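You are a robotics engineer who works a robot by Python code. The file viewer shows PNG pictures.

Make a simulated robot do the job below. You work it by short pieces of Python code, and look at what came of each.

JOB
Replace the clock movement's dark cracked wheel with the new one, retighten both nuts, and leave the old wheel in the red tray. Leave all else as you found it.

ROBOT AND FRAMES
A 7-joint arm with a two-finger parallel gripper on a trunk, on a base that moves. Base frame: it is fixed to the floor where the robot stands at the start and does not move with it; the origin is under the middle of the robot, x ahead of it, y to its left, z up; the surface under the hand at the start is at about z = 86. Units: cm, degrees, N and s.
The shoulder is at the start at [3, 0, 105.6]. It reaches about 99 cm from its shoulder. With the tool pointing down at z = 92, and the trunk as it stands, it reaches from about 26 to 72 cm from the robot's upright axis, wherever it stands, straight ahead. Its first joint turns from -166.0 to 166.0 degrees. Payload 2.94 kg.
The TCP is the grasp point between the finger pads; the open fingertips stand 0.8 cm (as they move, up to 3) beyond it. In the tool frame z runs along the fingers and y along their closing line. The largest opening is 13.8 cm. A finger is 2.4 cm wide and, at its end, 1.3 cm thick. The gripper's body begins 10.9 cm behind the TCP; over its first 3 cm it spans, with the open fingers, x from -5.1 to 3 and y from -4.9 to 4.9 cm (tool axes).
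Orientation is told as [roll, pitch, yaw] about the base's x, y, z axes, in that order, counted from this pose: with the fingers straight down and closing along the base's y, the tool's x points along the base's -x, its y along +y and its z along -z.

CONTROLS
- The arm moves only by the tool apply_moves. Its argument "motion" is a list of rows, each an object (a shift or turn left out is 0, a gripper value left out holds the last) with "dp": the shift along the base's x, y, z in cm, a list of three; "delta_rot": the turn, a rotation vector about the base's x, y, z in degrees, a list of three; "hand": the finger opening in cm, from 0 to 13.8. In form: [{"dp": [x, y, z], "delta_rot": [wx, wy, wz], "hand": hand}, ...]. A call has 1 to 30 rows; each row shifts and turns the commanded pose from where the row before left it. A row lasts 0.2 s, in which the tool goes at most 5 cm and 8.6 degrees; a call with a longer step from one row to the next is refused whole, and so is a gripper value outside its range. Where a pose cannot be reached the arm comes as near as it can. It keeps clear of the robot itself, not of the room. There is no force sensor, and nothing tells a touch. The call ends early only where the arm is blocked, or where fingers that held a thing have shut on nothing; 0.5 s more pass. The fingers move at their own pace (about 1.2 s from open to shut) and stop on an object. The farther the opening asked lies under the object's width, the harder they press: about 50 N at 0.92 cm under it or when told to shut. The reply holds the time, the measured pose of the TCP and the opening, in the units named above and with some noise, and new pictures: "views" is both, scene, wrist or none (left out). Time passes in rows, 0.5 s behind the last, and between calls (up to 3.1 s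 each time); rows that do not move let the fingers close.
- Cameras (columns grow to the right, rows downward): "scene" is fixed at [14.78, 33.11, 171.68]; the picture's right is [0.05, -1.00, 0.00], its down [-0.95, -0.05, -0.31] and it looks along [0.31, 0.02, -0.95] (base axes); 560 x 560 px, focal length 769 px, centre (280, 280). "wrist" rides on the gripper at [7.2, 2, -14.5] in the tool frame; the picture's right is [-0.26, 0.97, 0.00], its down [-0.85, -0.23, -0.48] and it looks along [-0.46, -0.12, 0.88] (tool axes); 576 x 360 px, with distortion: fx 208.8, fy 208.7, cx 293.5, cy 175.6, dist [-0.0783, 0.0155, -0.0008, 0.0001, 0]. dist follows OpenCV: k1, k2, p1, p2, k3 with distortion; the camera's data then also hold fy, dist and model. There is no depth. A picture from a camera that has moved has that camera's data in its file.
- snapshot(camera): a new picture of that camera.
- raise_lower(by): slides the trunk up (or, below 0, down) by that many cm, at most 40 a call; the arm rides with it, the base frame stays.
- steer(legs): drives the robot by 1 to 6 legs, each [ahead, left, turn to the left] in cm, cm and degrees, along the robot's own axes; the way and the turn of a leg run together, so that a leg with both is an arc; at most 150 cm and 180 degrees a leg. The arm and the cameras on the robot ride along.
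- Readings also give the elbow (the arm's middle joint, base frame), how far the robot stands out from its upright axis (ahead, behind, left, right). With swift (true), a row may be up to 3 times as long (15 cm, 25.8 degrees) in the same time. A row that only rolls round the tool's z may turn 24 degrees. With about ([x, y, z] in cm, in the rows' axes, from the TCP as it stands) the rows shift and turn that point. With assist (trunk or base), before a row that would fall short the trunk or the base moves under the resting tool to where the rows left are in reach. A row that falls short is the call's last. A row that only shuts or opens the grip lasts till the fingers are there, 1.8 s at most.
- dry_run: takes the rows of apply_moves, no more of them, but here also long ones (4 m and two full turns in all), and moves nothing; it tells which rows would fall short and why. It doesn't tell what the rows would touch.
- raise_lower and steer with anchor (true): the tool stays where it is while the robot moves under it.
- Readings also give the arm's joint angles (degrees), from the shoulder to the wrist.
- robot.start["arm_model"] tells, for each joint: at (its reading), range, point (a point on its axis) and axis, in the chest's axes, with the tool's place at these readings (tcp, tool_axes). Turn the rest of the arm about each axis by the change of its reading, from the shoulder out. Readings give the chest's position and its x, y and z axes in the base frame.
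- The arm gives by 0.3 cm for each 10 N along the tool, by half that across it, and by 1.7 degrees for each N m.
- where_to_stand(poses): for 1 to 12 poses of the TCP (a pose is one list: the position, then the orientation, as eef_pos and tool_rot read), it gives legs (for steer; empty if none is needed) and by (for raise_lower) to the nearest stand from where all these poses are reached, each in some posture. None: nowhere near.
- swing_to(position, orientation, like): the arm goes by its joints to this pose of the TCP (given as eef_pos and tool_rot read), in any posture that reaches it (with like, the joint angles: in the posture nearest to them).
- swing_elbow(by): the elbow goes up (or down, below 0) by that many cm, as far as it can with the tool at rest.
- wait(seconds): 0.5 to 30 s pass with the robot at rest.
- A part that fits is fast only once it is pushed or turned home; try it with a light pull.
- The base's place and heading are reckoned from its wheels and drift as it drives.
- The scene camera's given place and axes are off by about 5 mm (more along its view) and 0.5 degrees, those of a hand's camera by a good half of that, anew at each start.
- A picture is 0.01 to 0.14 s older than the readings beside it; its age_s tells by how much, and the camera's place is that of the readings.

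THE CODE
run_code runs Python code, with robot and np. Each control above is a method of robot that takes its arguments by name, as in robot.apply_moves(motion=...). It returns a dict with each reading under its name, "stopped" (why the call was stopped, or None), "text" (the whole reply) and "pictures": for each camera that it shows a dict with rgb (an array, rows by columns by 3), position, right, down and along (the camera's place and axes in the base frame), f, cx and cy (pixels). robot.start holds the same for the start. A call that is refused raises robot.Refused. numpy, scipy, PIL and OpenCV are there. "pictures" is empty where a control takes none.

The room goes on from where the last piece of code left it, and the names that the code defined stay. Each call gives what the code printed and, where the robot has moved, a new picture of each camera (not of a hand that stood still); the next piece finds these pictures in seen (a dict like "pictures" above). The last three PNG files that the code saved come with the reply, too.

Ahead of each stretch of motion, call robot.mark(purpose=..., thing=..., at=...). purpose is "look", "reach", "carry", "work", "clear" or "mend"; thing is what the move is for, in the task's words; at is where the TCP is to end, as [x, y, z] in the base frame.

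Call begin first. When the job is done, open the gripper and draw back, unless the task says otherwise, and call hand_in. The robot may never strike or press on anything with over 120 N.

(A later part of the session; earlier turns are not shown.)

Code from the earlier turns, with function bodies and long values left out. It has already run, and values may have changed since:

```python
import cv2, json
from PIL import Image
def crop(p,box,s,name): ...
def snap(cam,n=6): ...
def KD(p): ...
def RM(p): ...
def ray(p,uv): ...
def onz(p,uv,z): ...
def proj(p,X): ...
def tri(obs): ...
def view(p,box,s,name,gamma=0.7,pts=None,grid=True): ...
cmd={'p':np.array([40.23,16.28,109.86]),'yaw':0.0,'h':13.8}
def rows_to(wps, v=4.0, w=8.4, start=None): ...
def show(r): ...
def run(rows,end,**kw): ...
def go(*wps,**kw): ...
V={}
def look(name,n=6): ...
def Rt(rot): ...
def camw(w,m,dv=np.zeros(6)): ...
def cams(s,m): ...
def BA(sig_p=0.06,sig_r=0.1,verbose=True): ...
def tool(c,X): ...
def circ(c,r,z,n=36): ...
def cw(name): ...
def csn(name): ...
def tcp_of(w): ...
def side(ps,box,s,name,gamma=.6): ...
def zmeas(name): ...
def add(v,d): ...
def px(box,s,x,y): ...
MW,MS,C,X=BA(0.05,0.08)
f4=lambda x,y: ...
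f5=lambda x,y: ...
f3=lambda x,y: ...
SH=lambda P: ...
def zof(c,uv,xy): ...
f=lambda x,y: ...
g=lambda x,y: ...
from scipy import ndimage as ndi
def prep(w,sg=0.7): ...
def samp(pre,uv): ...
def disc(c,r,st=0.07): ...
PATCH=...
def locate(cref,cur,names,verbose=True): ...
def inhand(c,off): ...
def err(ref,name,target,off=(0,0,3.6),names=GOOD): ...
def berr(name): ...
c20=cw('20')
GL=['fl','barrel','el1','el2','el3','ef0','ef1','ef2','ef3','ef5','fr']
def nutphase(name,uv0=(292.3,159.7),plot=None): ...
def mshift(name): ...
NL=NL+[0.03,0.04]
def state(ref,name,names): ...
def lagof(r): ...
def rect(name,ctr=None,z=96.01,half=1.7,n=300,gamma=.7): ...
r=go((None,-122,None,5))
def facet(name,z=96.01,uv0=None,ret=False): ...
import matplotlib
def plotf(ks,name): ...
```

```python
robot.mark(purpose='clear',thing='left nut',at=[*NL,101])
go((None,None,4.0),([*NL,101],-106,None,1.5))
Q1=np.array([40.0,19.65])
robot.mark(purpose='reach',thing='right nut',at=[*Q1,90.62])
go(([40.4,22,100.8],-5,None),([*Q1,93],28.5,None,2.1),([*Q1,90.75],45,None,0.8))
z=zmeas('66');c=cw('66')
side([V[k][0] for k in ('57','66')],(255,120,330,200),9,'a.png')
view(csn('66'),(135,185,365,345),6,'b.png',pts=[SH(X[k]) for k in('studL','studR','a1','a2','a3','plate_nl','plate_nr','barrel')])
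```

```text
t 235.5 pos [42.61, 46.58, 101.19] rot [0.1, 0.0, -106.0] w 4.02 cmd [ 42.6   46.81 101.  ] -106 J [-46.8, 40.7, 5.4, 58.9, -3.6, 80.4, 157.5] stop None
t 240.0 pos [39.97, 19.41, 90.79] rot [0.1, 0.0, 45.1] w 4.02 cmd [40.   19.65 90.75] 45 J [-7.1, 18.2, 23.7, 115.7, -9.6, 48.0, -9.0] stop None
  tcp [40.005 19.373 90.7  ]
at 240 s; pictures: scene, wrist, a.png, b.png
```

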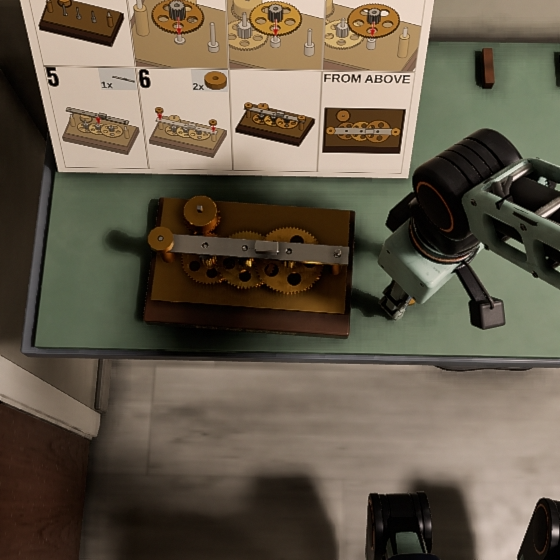

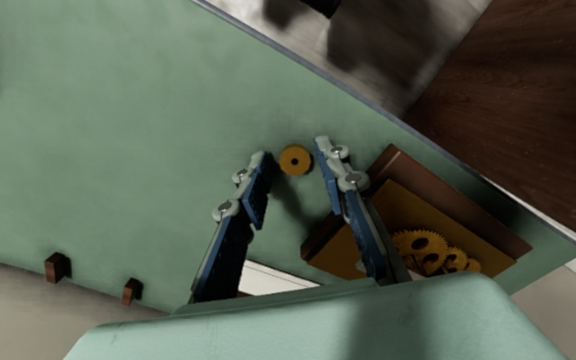

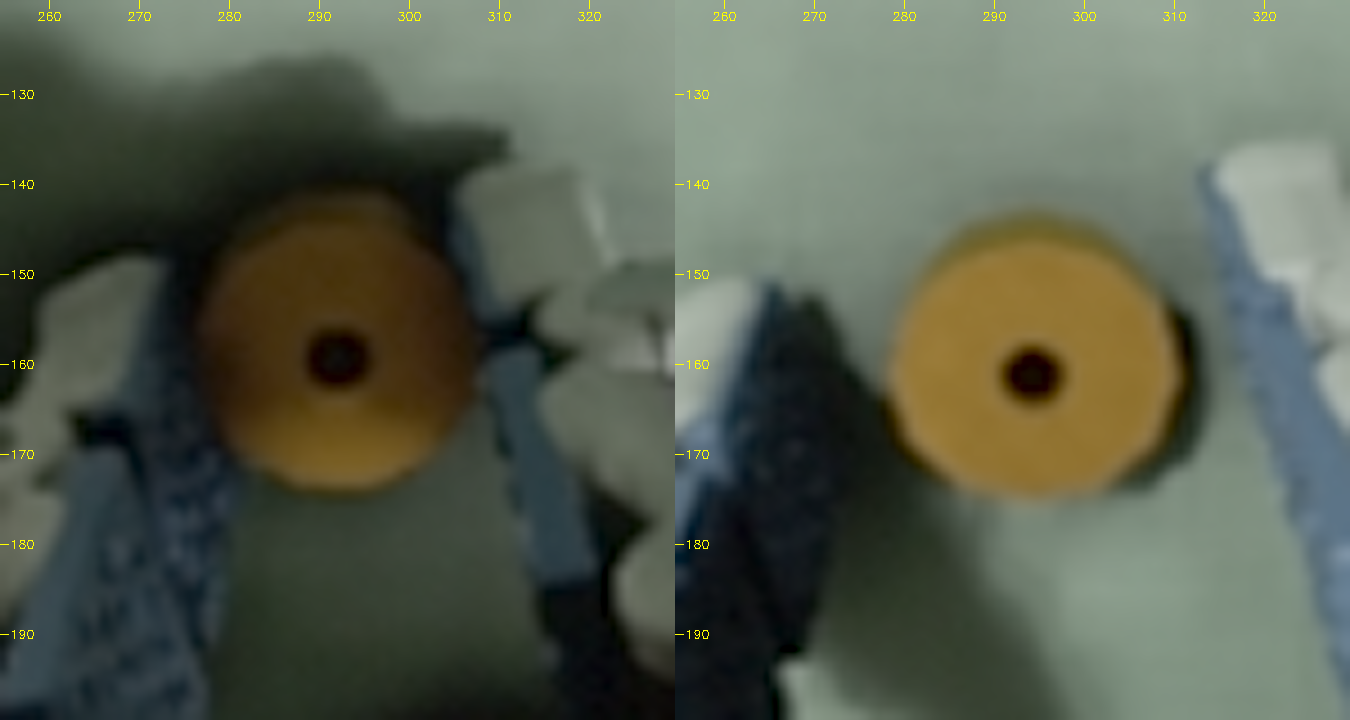

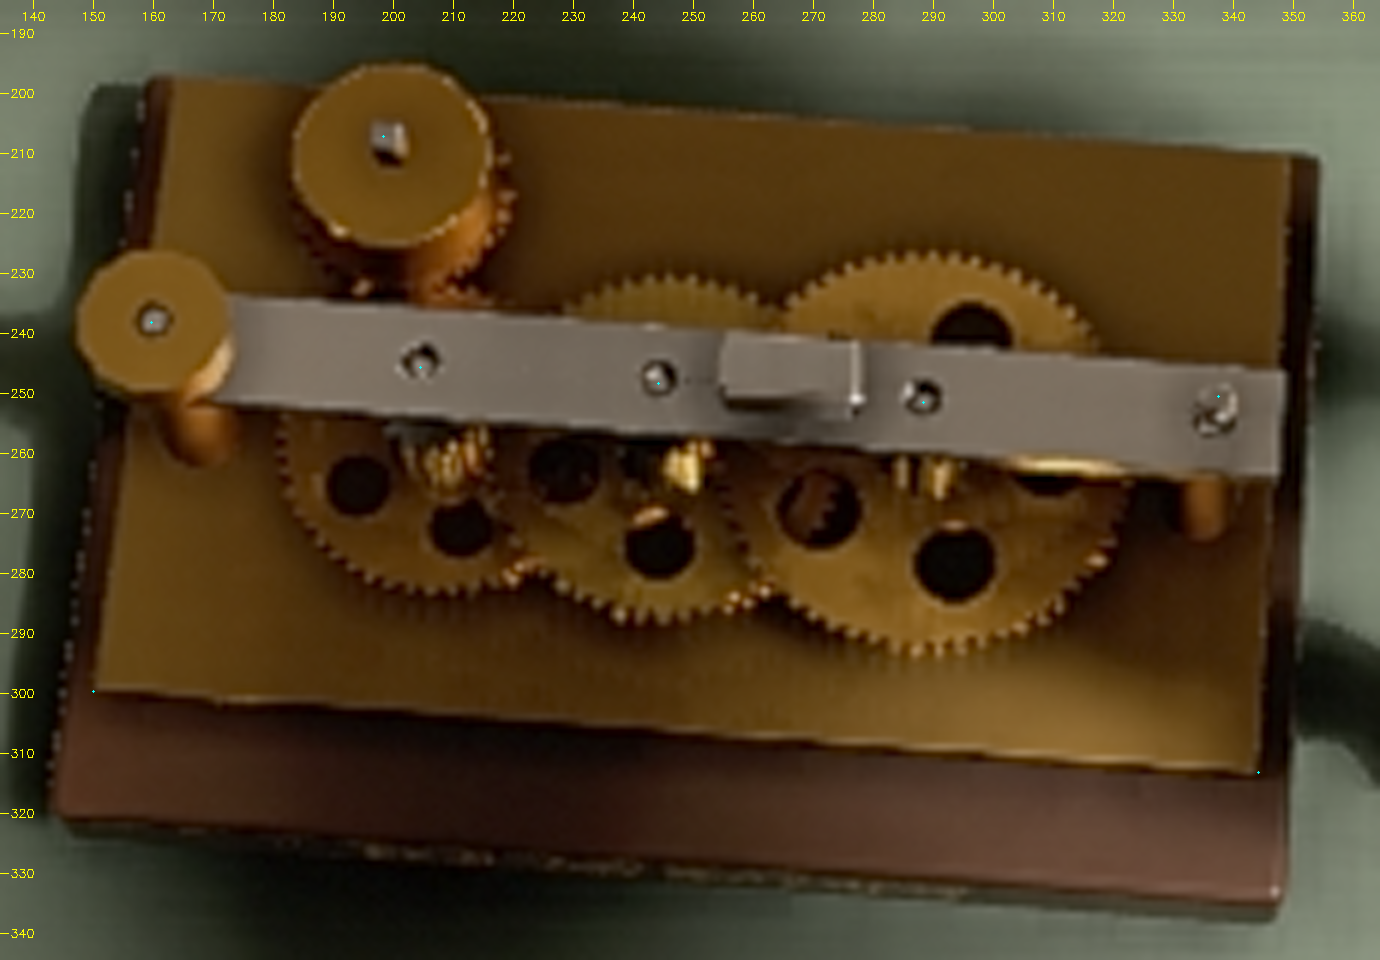

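```python
cmd['p']=c['tcp'].copy()
q=onz(c,(294.2,161.2),88.63); print(q,tool(c,q))
Q1=q[:2]-(inhand(c,[0,0,2])-c['tcp'])[:2]
go(([*Q1,90.58],None,None),(None,None,1.8))
z=zmeas('67')
NR=np.array([42.14,27.98])
robot.mark(purpose='carry',thing='right nut',at=[*NR,98.3])
go(([*Q1,93],70,None,1.0),([40.4,21.3,100.3],145,None),([*NR,100.8],216,None),([*NR,99.55],225,None,0.6))
look('68',10)
c10=cw('10')
GR=['fr','ef0','ef1','ef2','er1','er2','en2','en3','nl','el0']
view(c10,(80,0,380,200),4,'a.png',pts=[PATCH[n].mean(0) for n in GR])
view(cw('68'),(80,0,380,200),4,'b.png',pts=[PATCH[n].mean(0) for n in GR])
for k in ('8','12','13','68'):
    cc=locate(c10,k,GR); print(inhand(cc,[0,0,3.2])-inhand(c10,[0,0,3.2]))
    uv,zz={'8':((292.7,160.8),96.17),'12':((292.7,161.4),96.33),'13':((294.1,162.1),96.33),'68':((292.2,159.5),cc['tcp'][2]-(z-88.63))}[k]; print('   hole',onz(cc,uv,zz))
print('   hole10',onz(c10,(292.4,160.5),96.25))
side([V[k][0] for k in ('10','67','68')],(270,128,316,184),11,'c.png')
```

```text
[40.096 19.639 88.63 ] [-0.253  0.119  2.07 ]
t 240.8 pos [40.16, 19.67, 90.61] rot [0.1, 0.0, 45.1] w 2.59 cmd [40.099 19.637 90.58 ] 45 J [-7.5, 18.6, 23.7, 115.3, -9.8, 48.0, -8.4] stop None
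  tcp [40.103 19.693 90.59 ]
t 246.1 pos [41.93, 28.14, 99.52] rot [0.2, 0.1, -135.1] w 2.59 cmd [42.14 27.98 99.55] 225 J [7.9, 29.7, 59.4, 96.2, -27.3, 69.8, -167.1] stop None
8 dx [-0.006 -0.002  0.061  0.027  0.003 -0.031] tcp [42.214 28.074 98.202] {'fr': 0.07, 'ef0': 0.06, 'ef1': 0.07, 'ef2': 0.22, 'er1': 0.06, 'er2': 0.04, 'en2': 0.38, 'en3': 0.24, 'nl': 0.12, 'el0': 0.09}
[0.062 0.075 0.068]
   hole [42.104 27.947 96.17 ]
12 dx [ 0.035 -0.138 -0.04   0.025 -0.004 -0.027] tcp [42.188 28.028 98.194] {'fr': 0.06, 'ef0': 0.06, 'ef1': 0.08, 'ef2': 0.26, 'er1': 0.05, 'er2': 0.03, 'en2': 0.35, 'en3': 0.3, 'nl': 0.15, 'el0': 0.09}
[0.051 0.046 0.061]
   hole [42.105 27.921 96.33 ]
13 dx [-0.039  0.033 -0.128 -0.008  0.005  0.053] tcp [42.181 28.158 98.144] {'fr': 0.09, 'ef0': 0.07, 'ef1': 0.14, 'ef2': 0.35, 'er1': 0.08, 'er2': 0.03, 'en2': 0.57, 'en3': 0.63, 'nl': 0.5, 'el0': 0.52}
[0.028 0.163 0.011]
   hole [42.11  27.921 96.33 ]
68 dx [ 0.041 -0.045 -0.048 -0.014  0.002  0.116] tcp [42.084 28.074 99.49 ] {'fr': 0.14, 'ef0': 0.09, 'ef1': 0.07, 'ef2': 0.31, 'er1': 0.07, 'er2': 0.05, 'en2': 0.48, 'en3': 0.64, 'nl': 0.11, 'el0': 0.1}
[-0.057  0.071  1.356]
   hole [42.093 28.058 97.53 ]
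   hole10 [42.109 27.942 96.25 ]
at 246 s; pictures: scene, wrist, a.png, b.png, c.png
```

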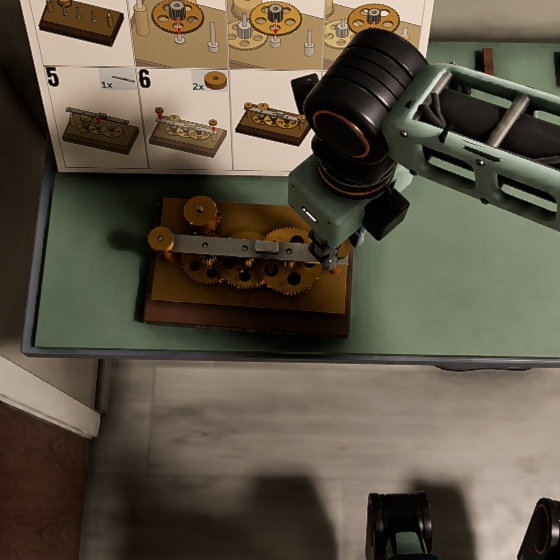

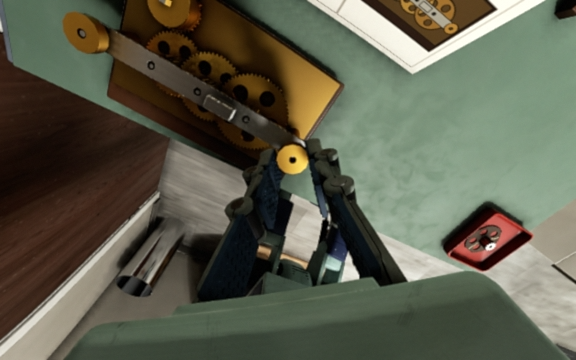

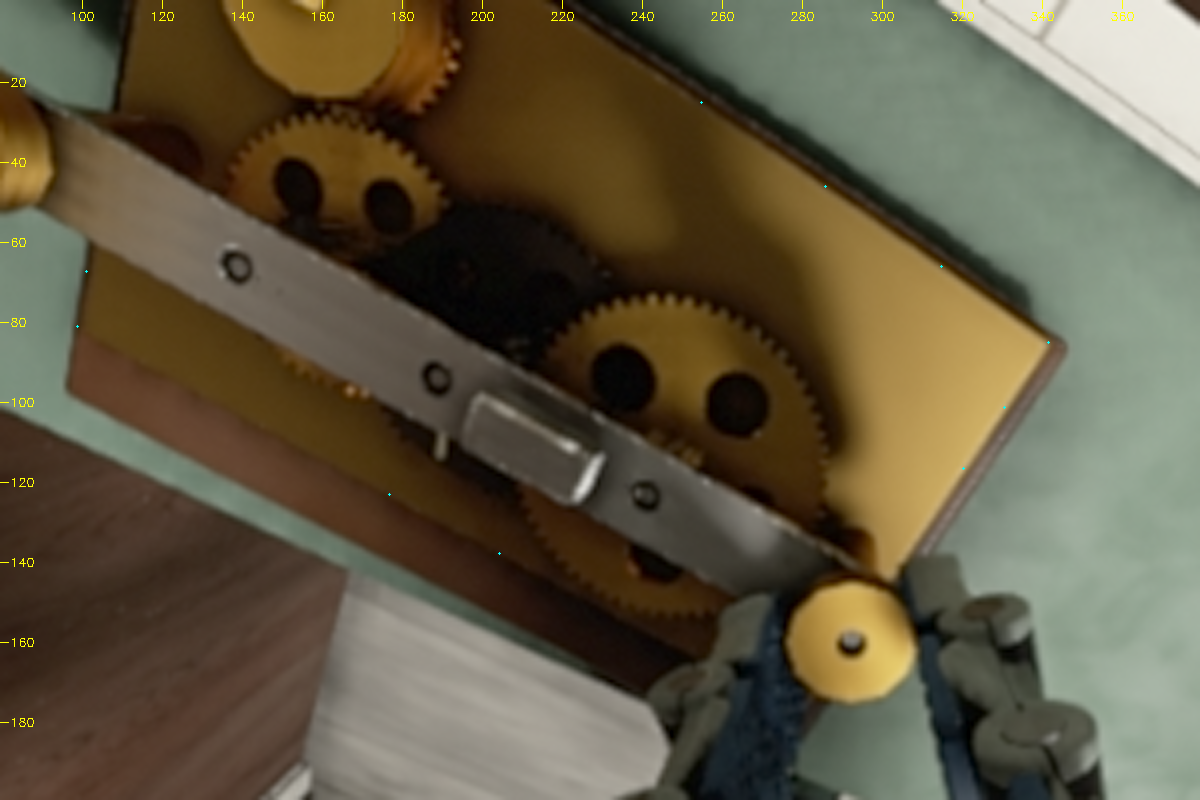

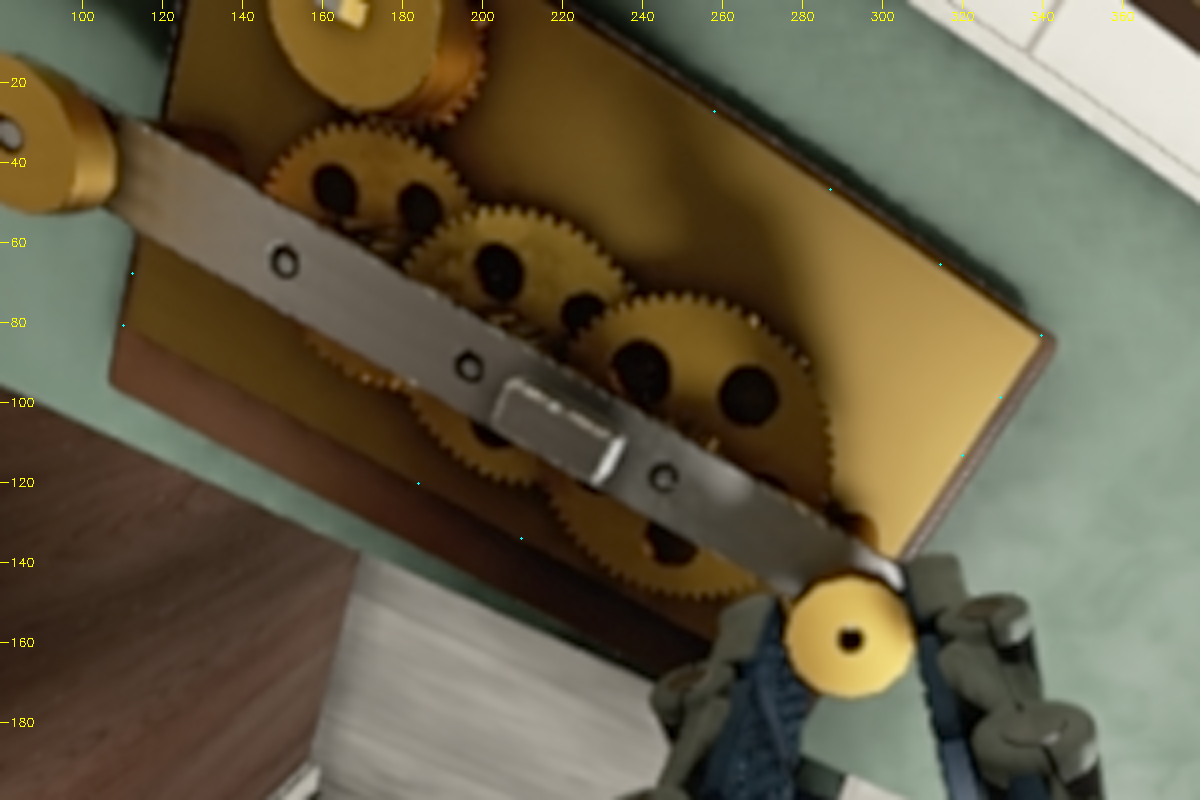

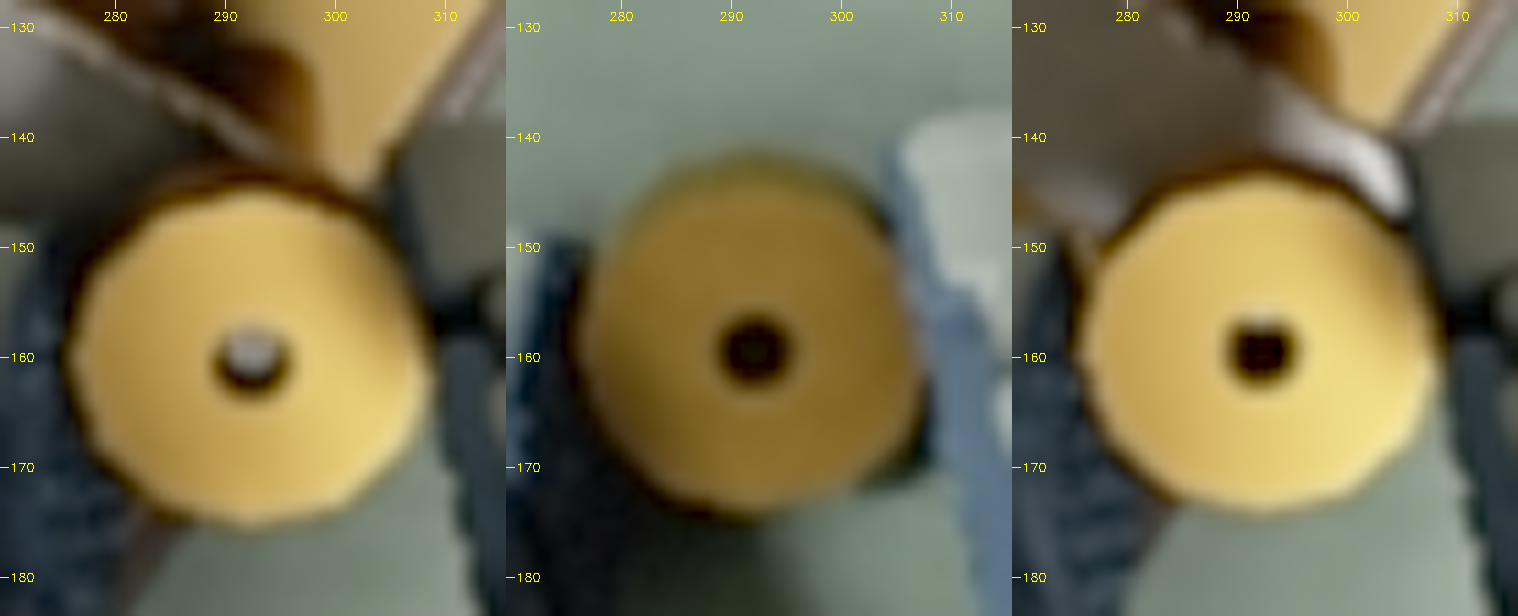

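```python
TR=inhand(cc,[0,0,3.2])+[0.014,-0.123,0]
NR=NR+[0.015,-0.11]
go(([*NR,99.35],None,None))
c,e=err(c10,'69',TR,(0,0,3.2),GR)
assert np.hypot(*e[:2])<.13
NR=NR-e[:2]*.8
go(([*NR,99.28],None,None),([*NR,98.7],None,None,0.15))
c,e=err(c10,'70',TR,(0,0,3.2),GR); last='70'
if c['tcp'][2]<98.88:
    go(([*NR,98.1],None,None,0.15))
    c,e=err(c10,'71',TR,(0,0,3.2),GR); last='71'
side([V[k][0] for k in ('12','70',last)],(270,128,316,184),11,'c.png')
```

```text
t 246.5 pos [42.07, 27.96, 99.45] rot [0.2, 0.1, -135.1] w 2.59 cmd [42.155 27.87  99.35 ] 225 J [8.1, 29.7, 59.4, 96.4, -27.3, 69.6, -167.2] stop None
   69 tcp [42.082 27.971 99.384] err [-0.018  0.021]
t 247.8 pos [42.18, 27.9, 98.88] rot [0.0, 0.0, -135.0] w 2.59 cmd [42.169 27.853 98.7  ] 225 J [8.2, 30.1, 59.2, 97.0, -27.5, 68.8, -167.2] stop None
   70 tcp [42.119 27.9   98.786] err [ 0.009 -0.04 ]
t 248.7 pos [42.05, 27.93, 98.36] rot [0.0, -0.1, -135.1] w 2.59 cmd [42.169 27.853 98.1  ] 225 J [7.8, 30.6, 58.8, 97.3, -27.9, 68.3, -166.8] stop None
   71 tcp [42.09  27.951 98.272] err [-0.027  0.004]
at 249 s; pictures: scene, wrist, c.png
```

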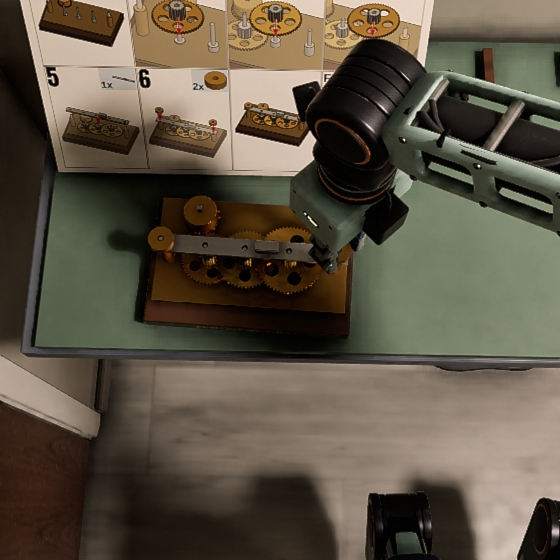

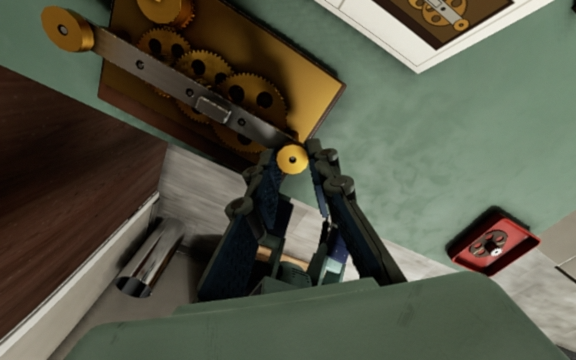

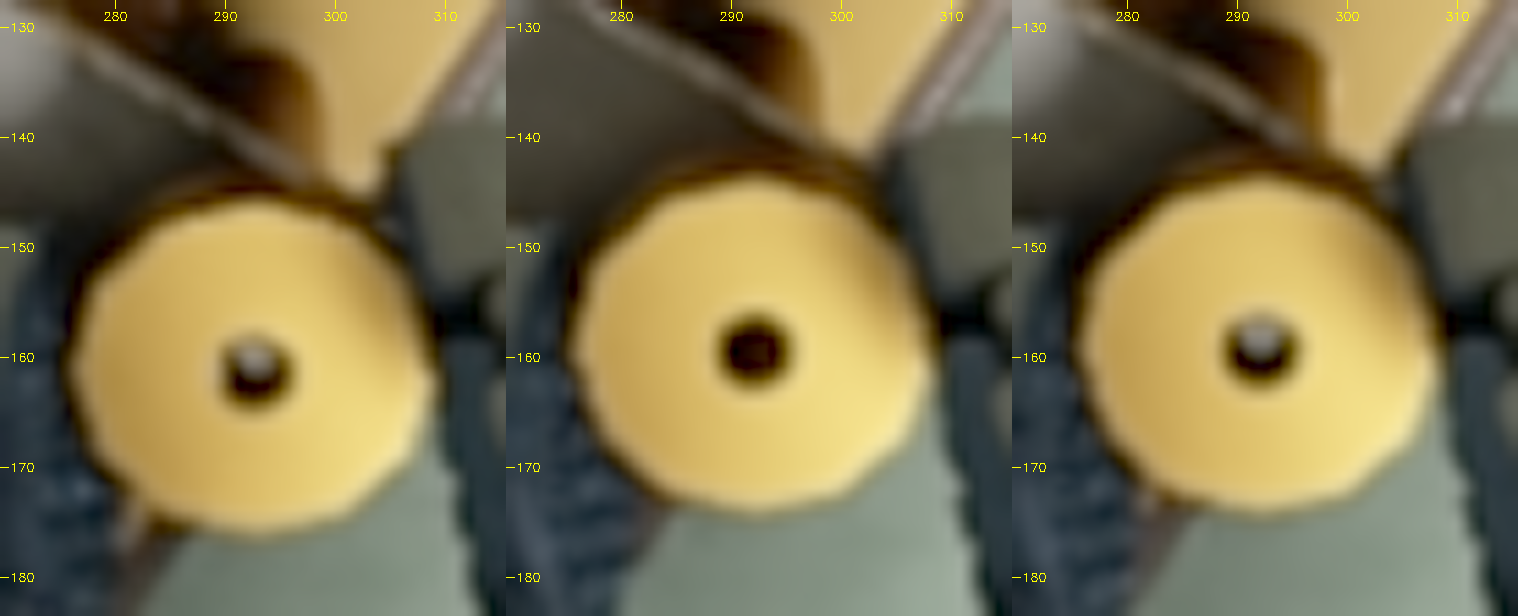

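```python
robot.mark(purpose='work',thing='right nut (screw down and tighten)',at=[*NR,97.97])
NR=NR+[0.0,0.07]
go(([*NR,97.98],217,None),(None,-140,None,23))
c,dy,lag=state(c10,'72',GR); k='72'
if c['tcp'][2]<98.27 and lag<.7:
  for k in ('73','74'):
    go((None,None,3.7),(None,235,None,23.5))
    go((None,None,2.0),(None,-140,None,23.5))
    c,dy,lag=state(c10,k,GR)
    if abs(dy)>.6 or lag>.7: break
side([V[q][0] for q in ('3','72',k)],(270,128,316,184),11,'c.png')
plotf(['71','72',k],'a.png')
```

```text
t 252.5 pos [42.08, 28.03, 98.22] rot [0.0, -0.2, -139.9] w 2.59 cmd [42.169 27.923 97.98 ] -140 J [-44.2, 20.2, -10.8, 97.1, 4.1, 63.4, 172.1] stop None
   72 tcp(vision) [42.061 27.942 98.106] read [42.11  28.006 98.212] movement turned -0.15 lag 0.13 phase (0.024, -10.7)
t 256.6 pos [42.13, 27.93, 98.12] rot [0.4, 0.0, -124.4] w 3.73 cmd [42.169 27.923 97.98 ] 235 J [11.4, 34.7, 65.9, 97.6, -33.9, 70.3, -172.6] stop None
t 261.4 pos [42.16, 27.92, 97.93] rot [-0.1, -0.3, -140.1] w 2.7 cmd [42.169 27.923 97.98 ] -140 J [-43.0, 20.1, -9.4, 97.5, 3.7, 62.8, 172.4] stop None
   73 tcp(vision) [42.116 27.999 97.857] read [42.218 27.926 97.966] movement turned -0.13 lag 0.05 phase (0.012, -0.9)
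t 265.5 pos [42.01, 27.91, 98.28] rot [0.3, 0.0, -124.9] w 3.7 cmd [42.169 27.923 97.98 ] 235 J [11.4, 34.5, 66.0, 97.5, -33.6, 70.4, -172.4] stop None
t 270.5 pos [42.11, 27.98, 98.05] rot [-0.2, 0.2, -139.9] w 2.59 cmd [42.169 27.923 97.98 ] -140 J [-43.1, 20.0, -9.6, 97.4, 3.9, 62.9, 172.3] stop None
   74 tcp(vision) [42.123 27.995 98.017] read [42.188 28.023 98.073] movement turned -0.12 lag 0.08 phase (0.019, -11.6)
71 yaw 225 phase 3.3 amp 0.006
72 yaw -140 phase -4.7 amp 0.009
74 yaw -140 phase -5.8 amp 0.014
at 271 s; pictures: scene, wrist, c.png, a.png
```

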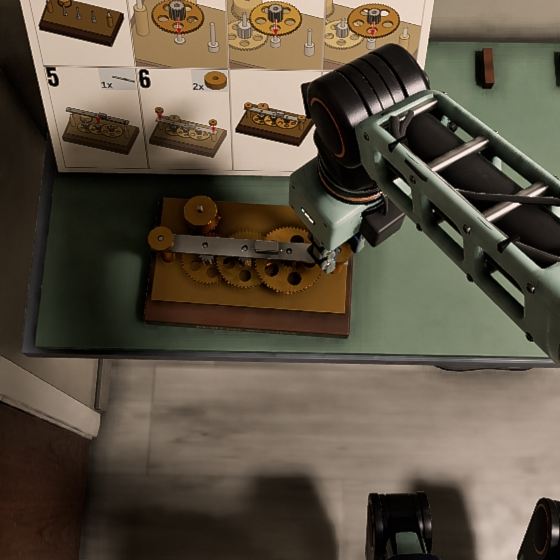

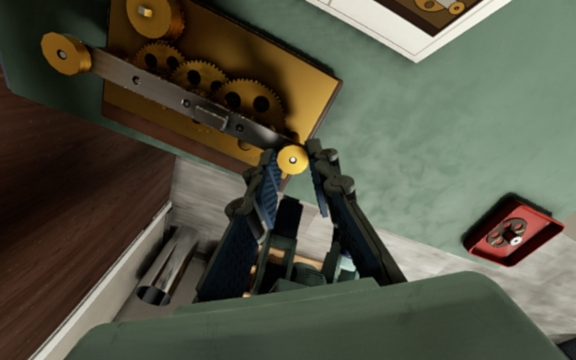

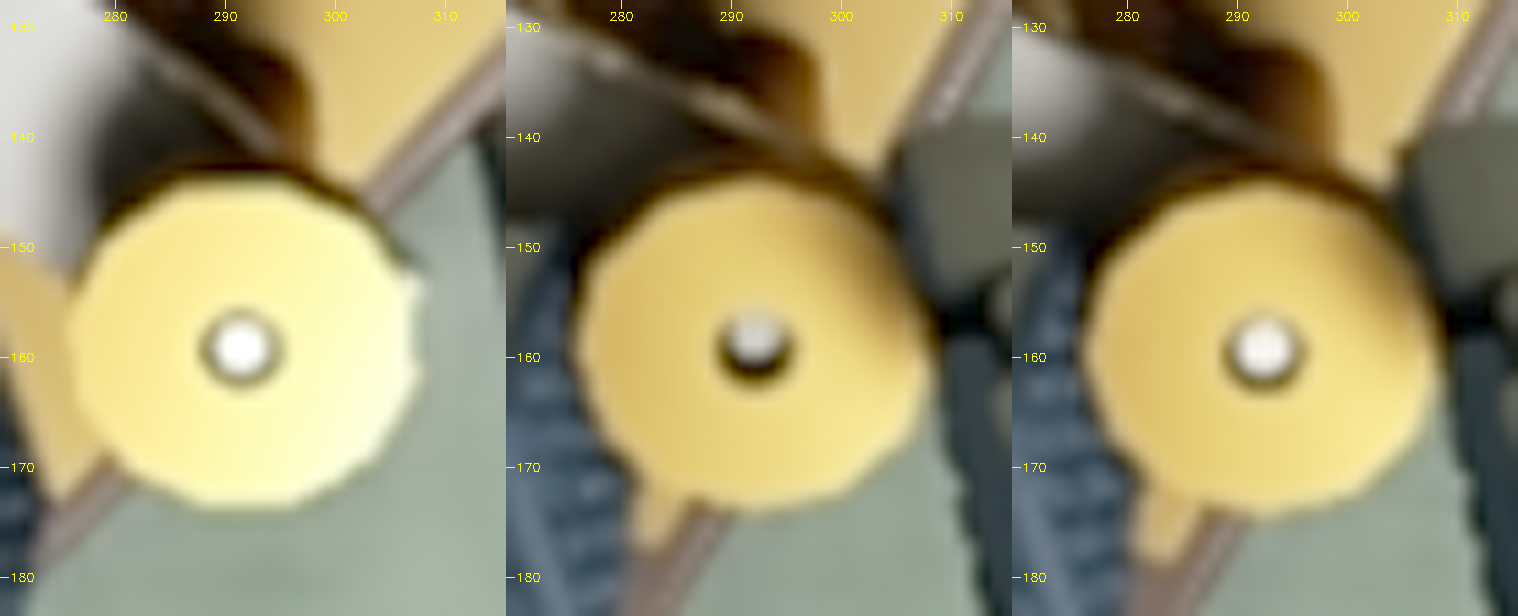

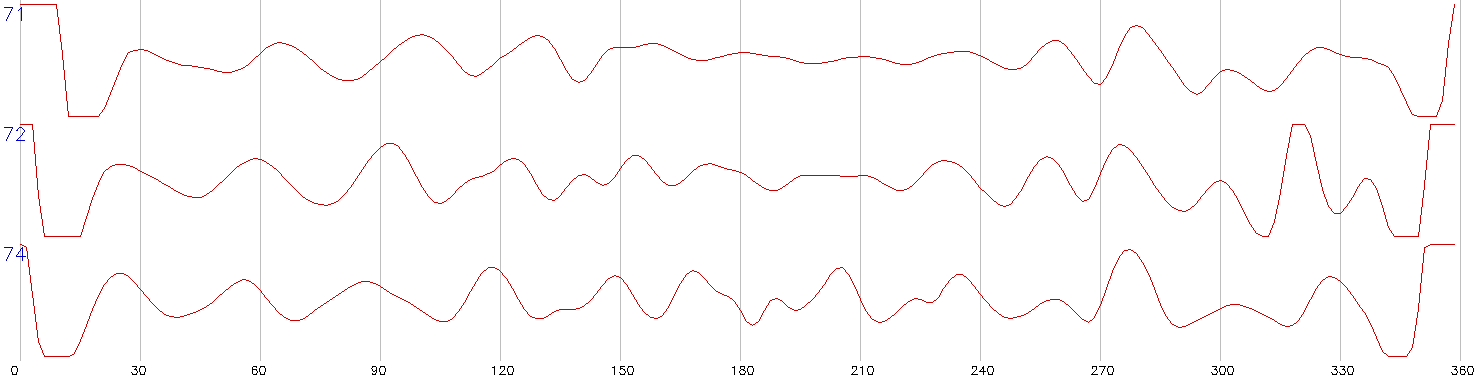

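```python
go((None,None,3.7),(None,235,None,23.5))
r=go(([*NR,97.9],None,None),(None,None,1.6),(None,-75,None,23)); print('lag',lagof(r)); look('v0',6); ks=['v0']
for y in (-105,-120,-132):
    if lagof(r)>.75: break
    r=go((None,y,None,7.5)); print('lag',lagof(r)); ks.append('v%d'%len(ks)); look(ks[-1],6)
plotf(['3','74']+ks,'a.png')
Image.fromarray(np.hstack([rect(k,n=300) for k in ['3']+ks])).save('c.png')
view(csn(ks[-1]),(135,185,365,345),6,'b.png',pts=[SH(X[k]) for k in('studL','studR','a1','a2','a3','plate_nl','plate_nr','barrel')])
```

```text
t 274.6 pos [42.05, 28.05, 98.17] rot [0.1, -0.1, -124.3] w 3.72 cmd [42.169 27.923 97.98 ] 235 J [11.4, 34.8, 66.0, 97.2, -33.7, 70.6, -172.9] stop None
t 278.7 pos [42.09, 27.91, 97.9] rot [0.1, 0.1, -75.2] w 2.69 cmd [42.169 27.923 97.9  ] -75 J [-31.0, 19.9, 5.7, 97.7, -2.2, 62.4, 112.5] stop None
lag -0.19999999999998863
t 279.8 pos [42.08, 27.92, 97.89] rot [0.1, -0.1, -104.5] w 2.69 cmd [42.169 27.923 97.9  ] -105 J [-35.2, 20.0, 0.6, 97.5, -0.4, 62.5, 140.4] stop None
lag 0.5
t 280.6 pos [42.14, 28.12, 97.89] rot [0.0, -0.2, -119.9] w 2.65 cmd [42.169 27.923 97.9  ] -120 J [-37.3, 20.1, -2.1, 97.3, 0.7, 62.8, 155.0] stop None
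lag 0.09999999999999432
t 281.8 pos [42.13, 28.08, 97.91] rot [-0.1, -0.2, -131.1] w 2.65 cmd [42.169 27.923 97.9  ] -132 J [-38.8, 20.2, -4.0, 97.2, 1.6, 62.9, 165.5] stop None
lag 0.9000000000000057
3 yaw -125 phase -2.2 amp 0.011
74 yaw -140 phase -5.8 amp 0.014
v0 yaw -75 phase 13.1 amp 0.011
v1 yaw -105 phase -8.1 amp 0.010
v2 yaw -120 phase 12.1 amp 0.003
v3 yaw -132 phase 5.5 amp 0.017
at 282 s; pictures: scene, wrist, a.png, c.png, b.png
```

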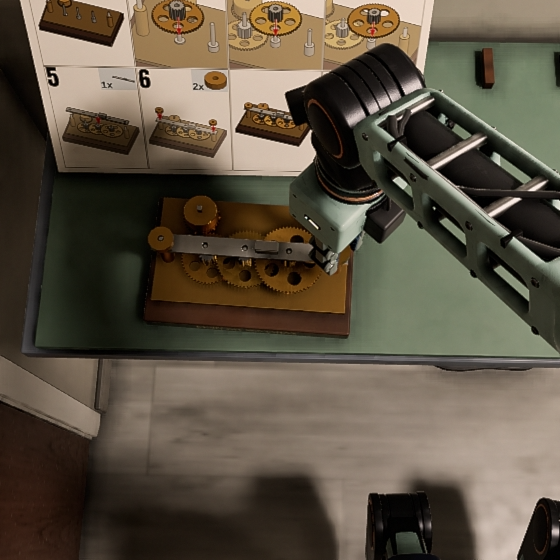

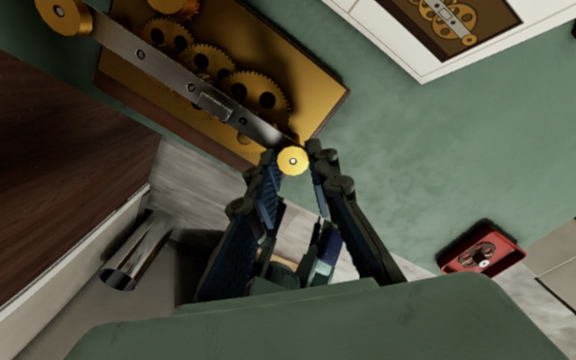

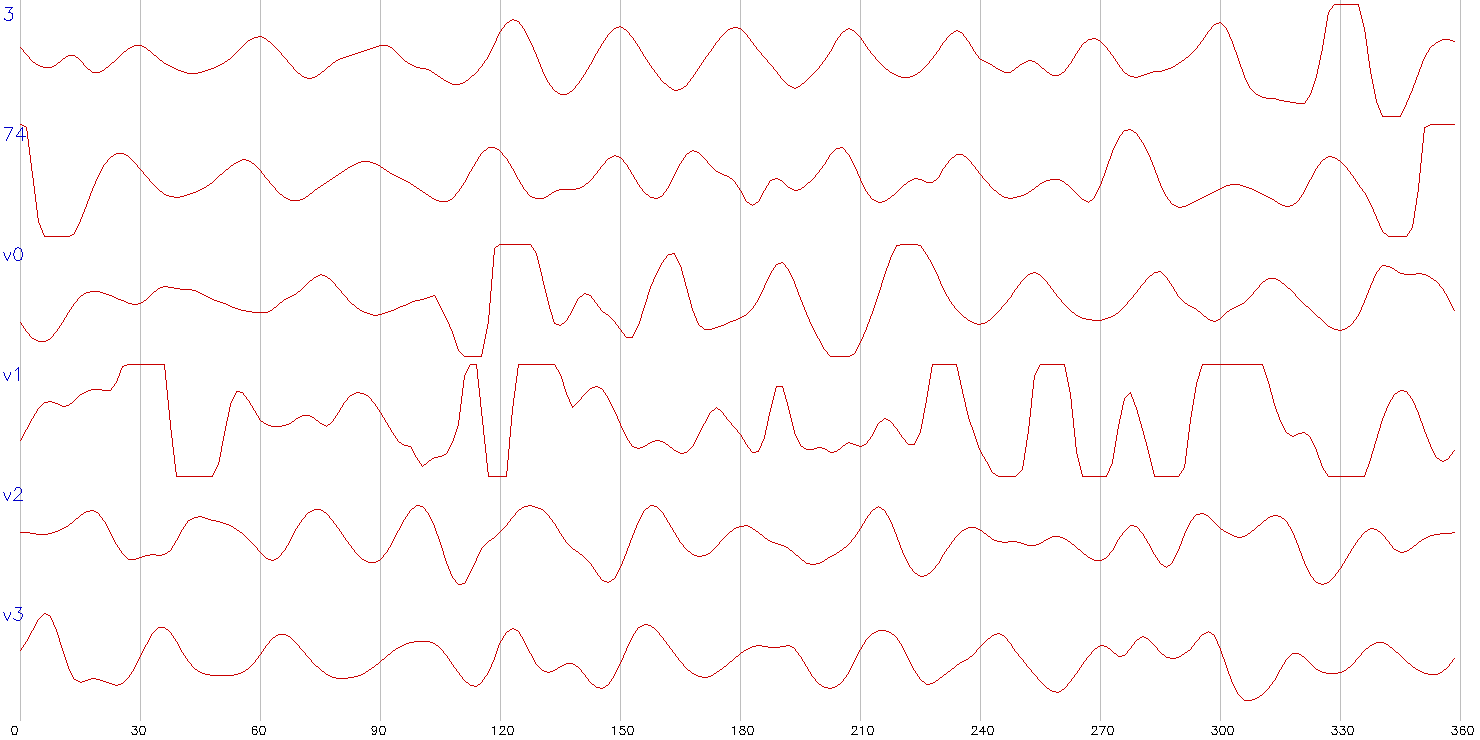

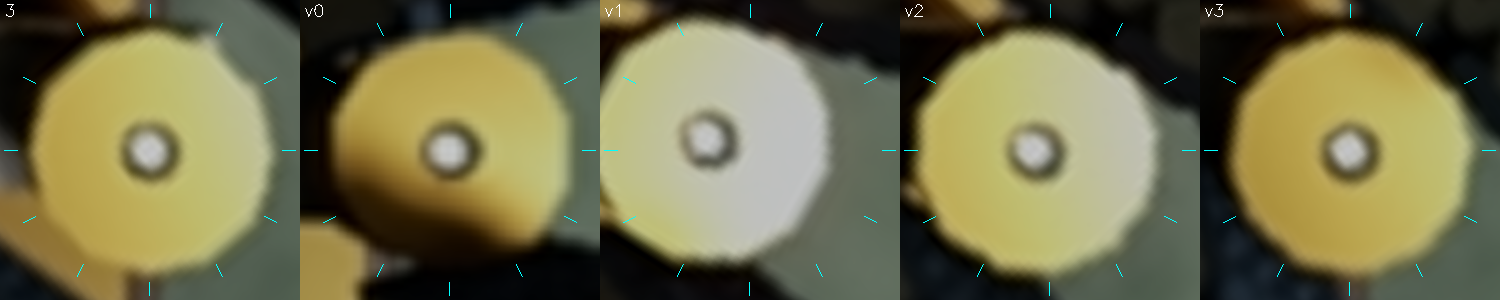

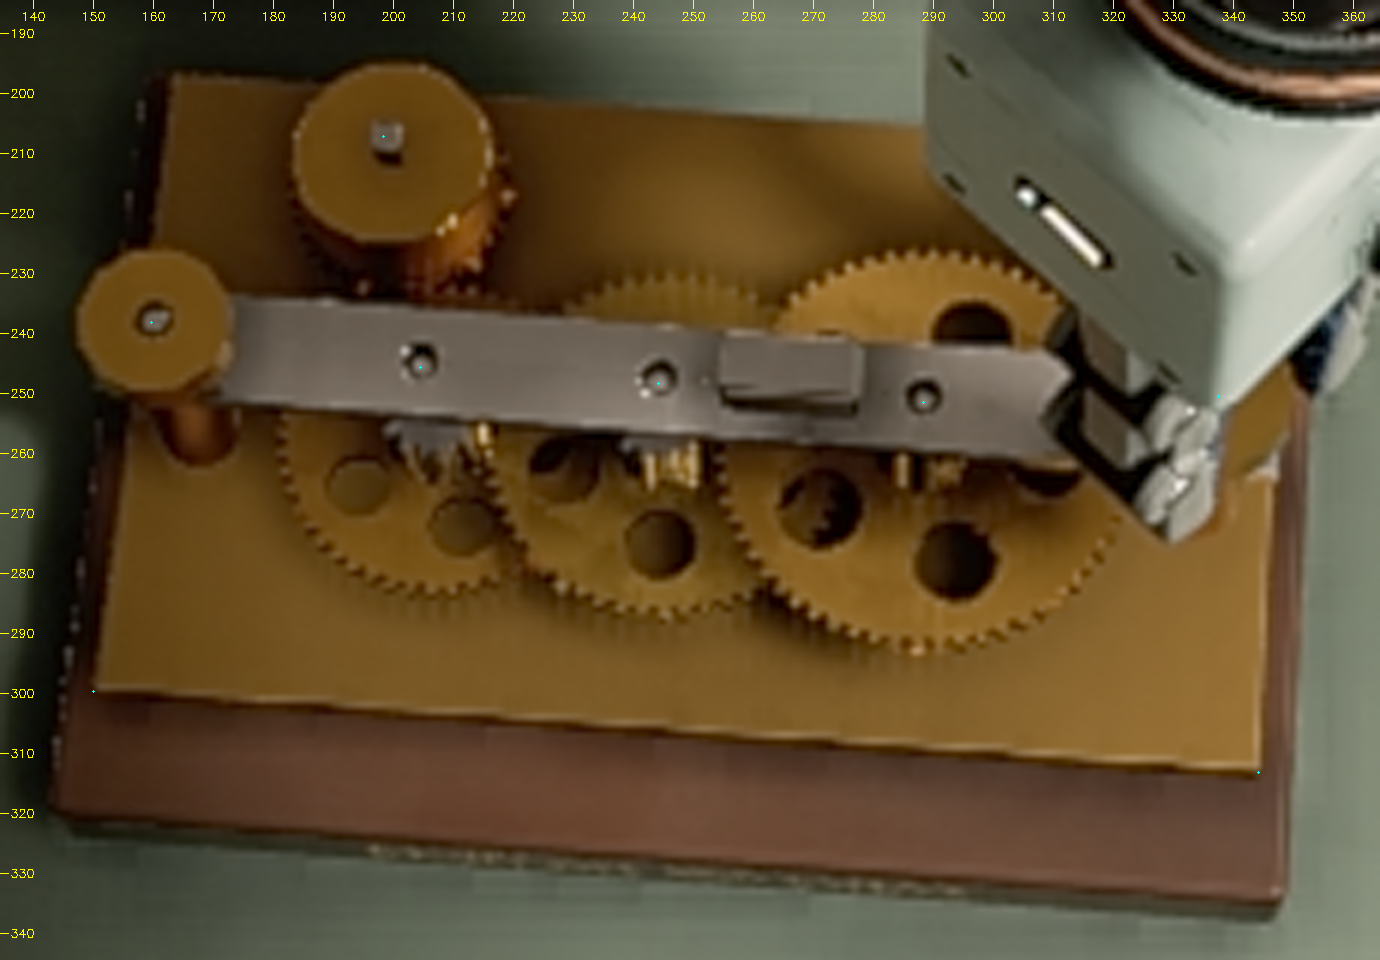

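```python
r=go((None,-144,None,6)); print('lag',lagof(r)); look('v4',6)
state(c10,'v4',GR)
plotf(['3','v3','v4'],'a.png')
Image.fromarray(np.hstack([rect(k,n=400) for k in ['3','v3','v4']])).save('c.png')
```

```text
t 282.7 pos [42.14, 27.95, 98.0] rot [-0.1, -0.1, -142.9] w 2.65 cmd [42.169 27.923 97.9  ] -144 J [-51.2, 20.8, -19.6, 97.6, 7.8, 63.0, 172.0] stop None
lag 1.0999999999999943
   v4 tcp(vision) [42.11  28.014 97.838] read [42.196 27.982 97.991] movement turned -0.18 lag 1.20 phase (0.009, -13.2)
3 yaw -125 phase -2.2 amp 0.011
v3 yaw -132 phase 5.5 amp 0.017
v4 yaw -144 phase -2.5 amp 0.012
at 283 s; pictures: scene, wrist, a.png, c.png
```

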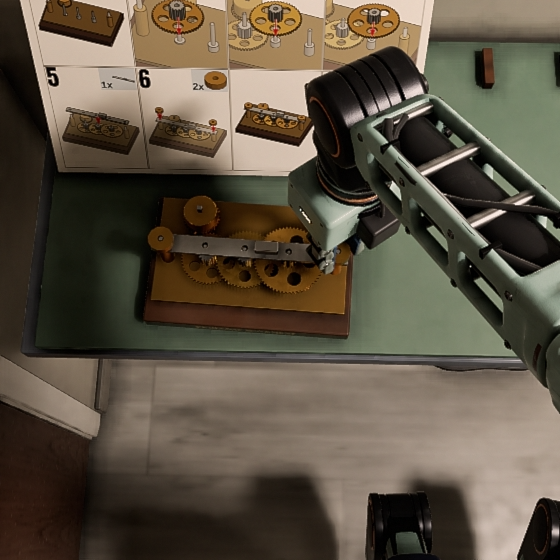

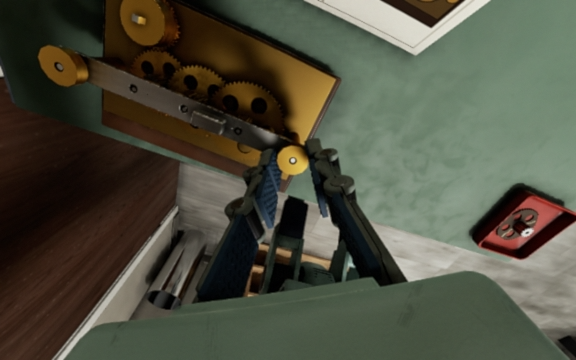

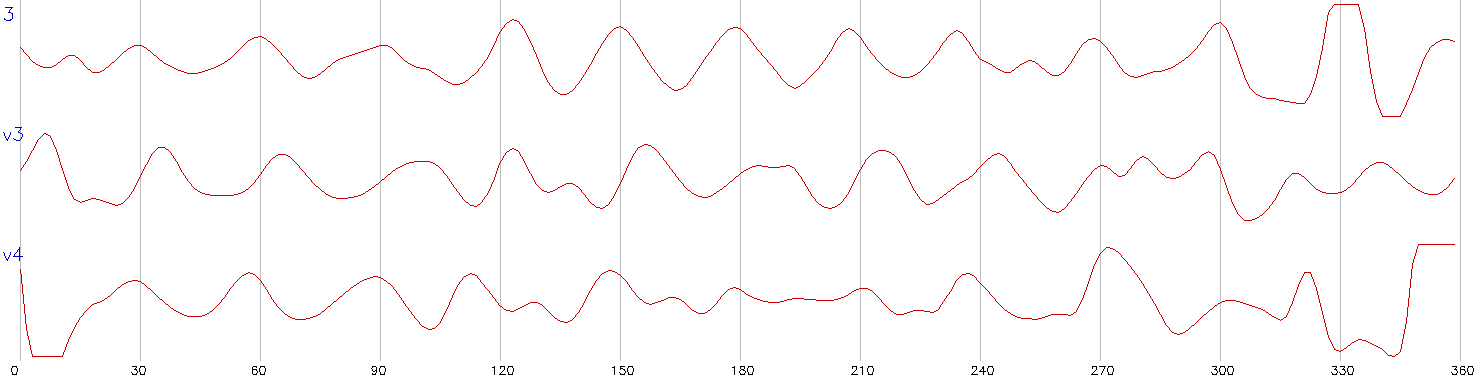

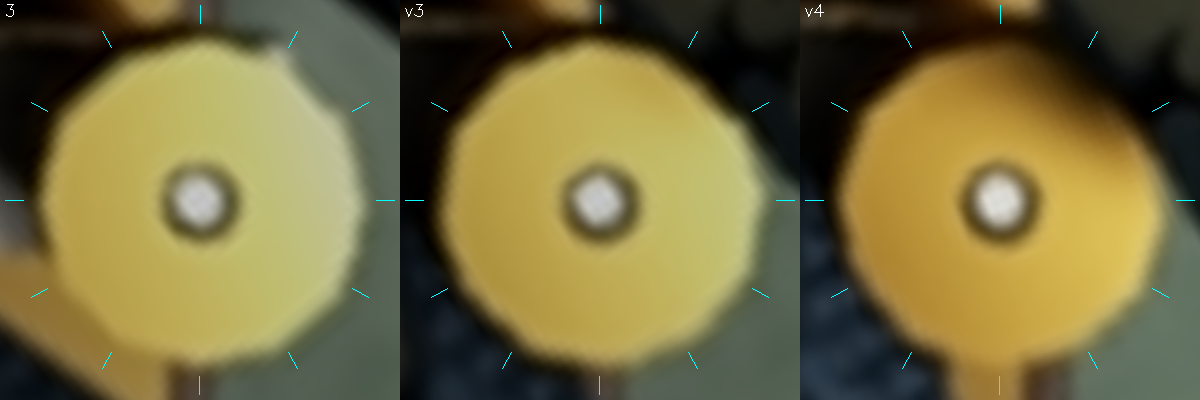

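```python
robot.mark(purpose='clear',thing='right nut',at=[41,16,110])
go((None,None,4.5),([*NR,101.5],-135,None,1.8),([41,16,110],-105,9.0))
look('end',8)
view(csn('end'),(135,185,365,345),6,'a.png',pts=[X[k] for k in('studL','studR','a1','a2','a3','plate_nl','plate_nr','barrel')])
view(cw('end'),(100,0,576,300),3,'b.png')
side([V[k][0] for k in ('12','71')],(435,195,555,285),6,'c.png')
```

```text
t 285.5 pos [41.01, 15.97, 110.24] rot [0.0, 0.1, -105.1] w 8.98 cmd [ 41.  16. 110.] -105 J [-41.1, 4.5, -19.5, 97.6, 1.6, 78.0, 126.4] stop None
at 286 s; pictures: scene, wrist, a.png, b.png, c.png
```

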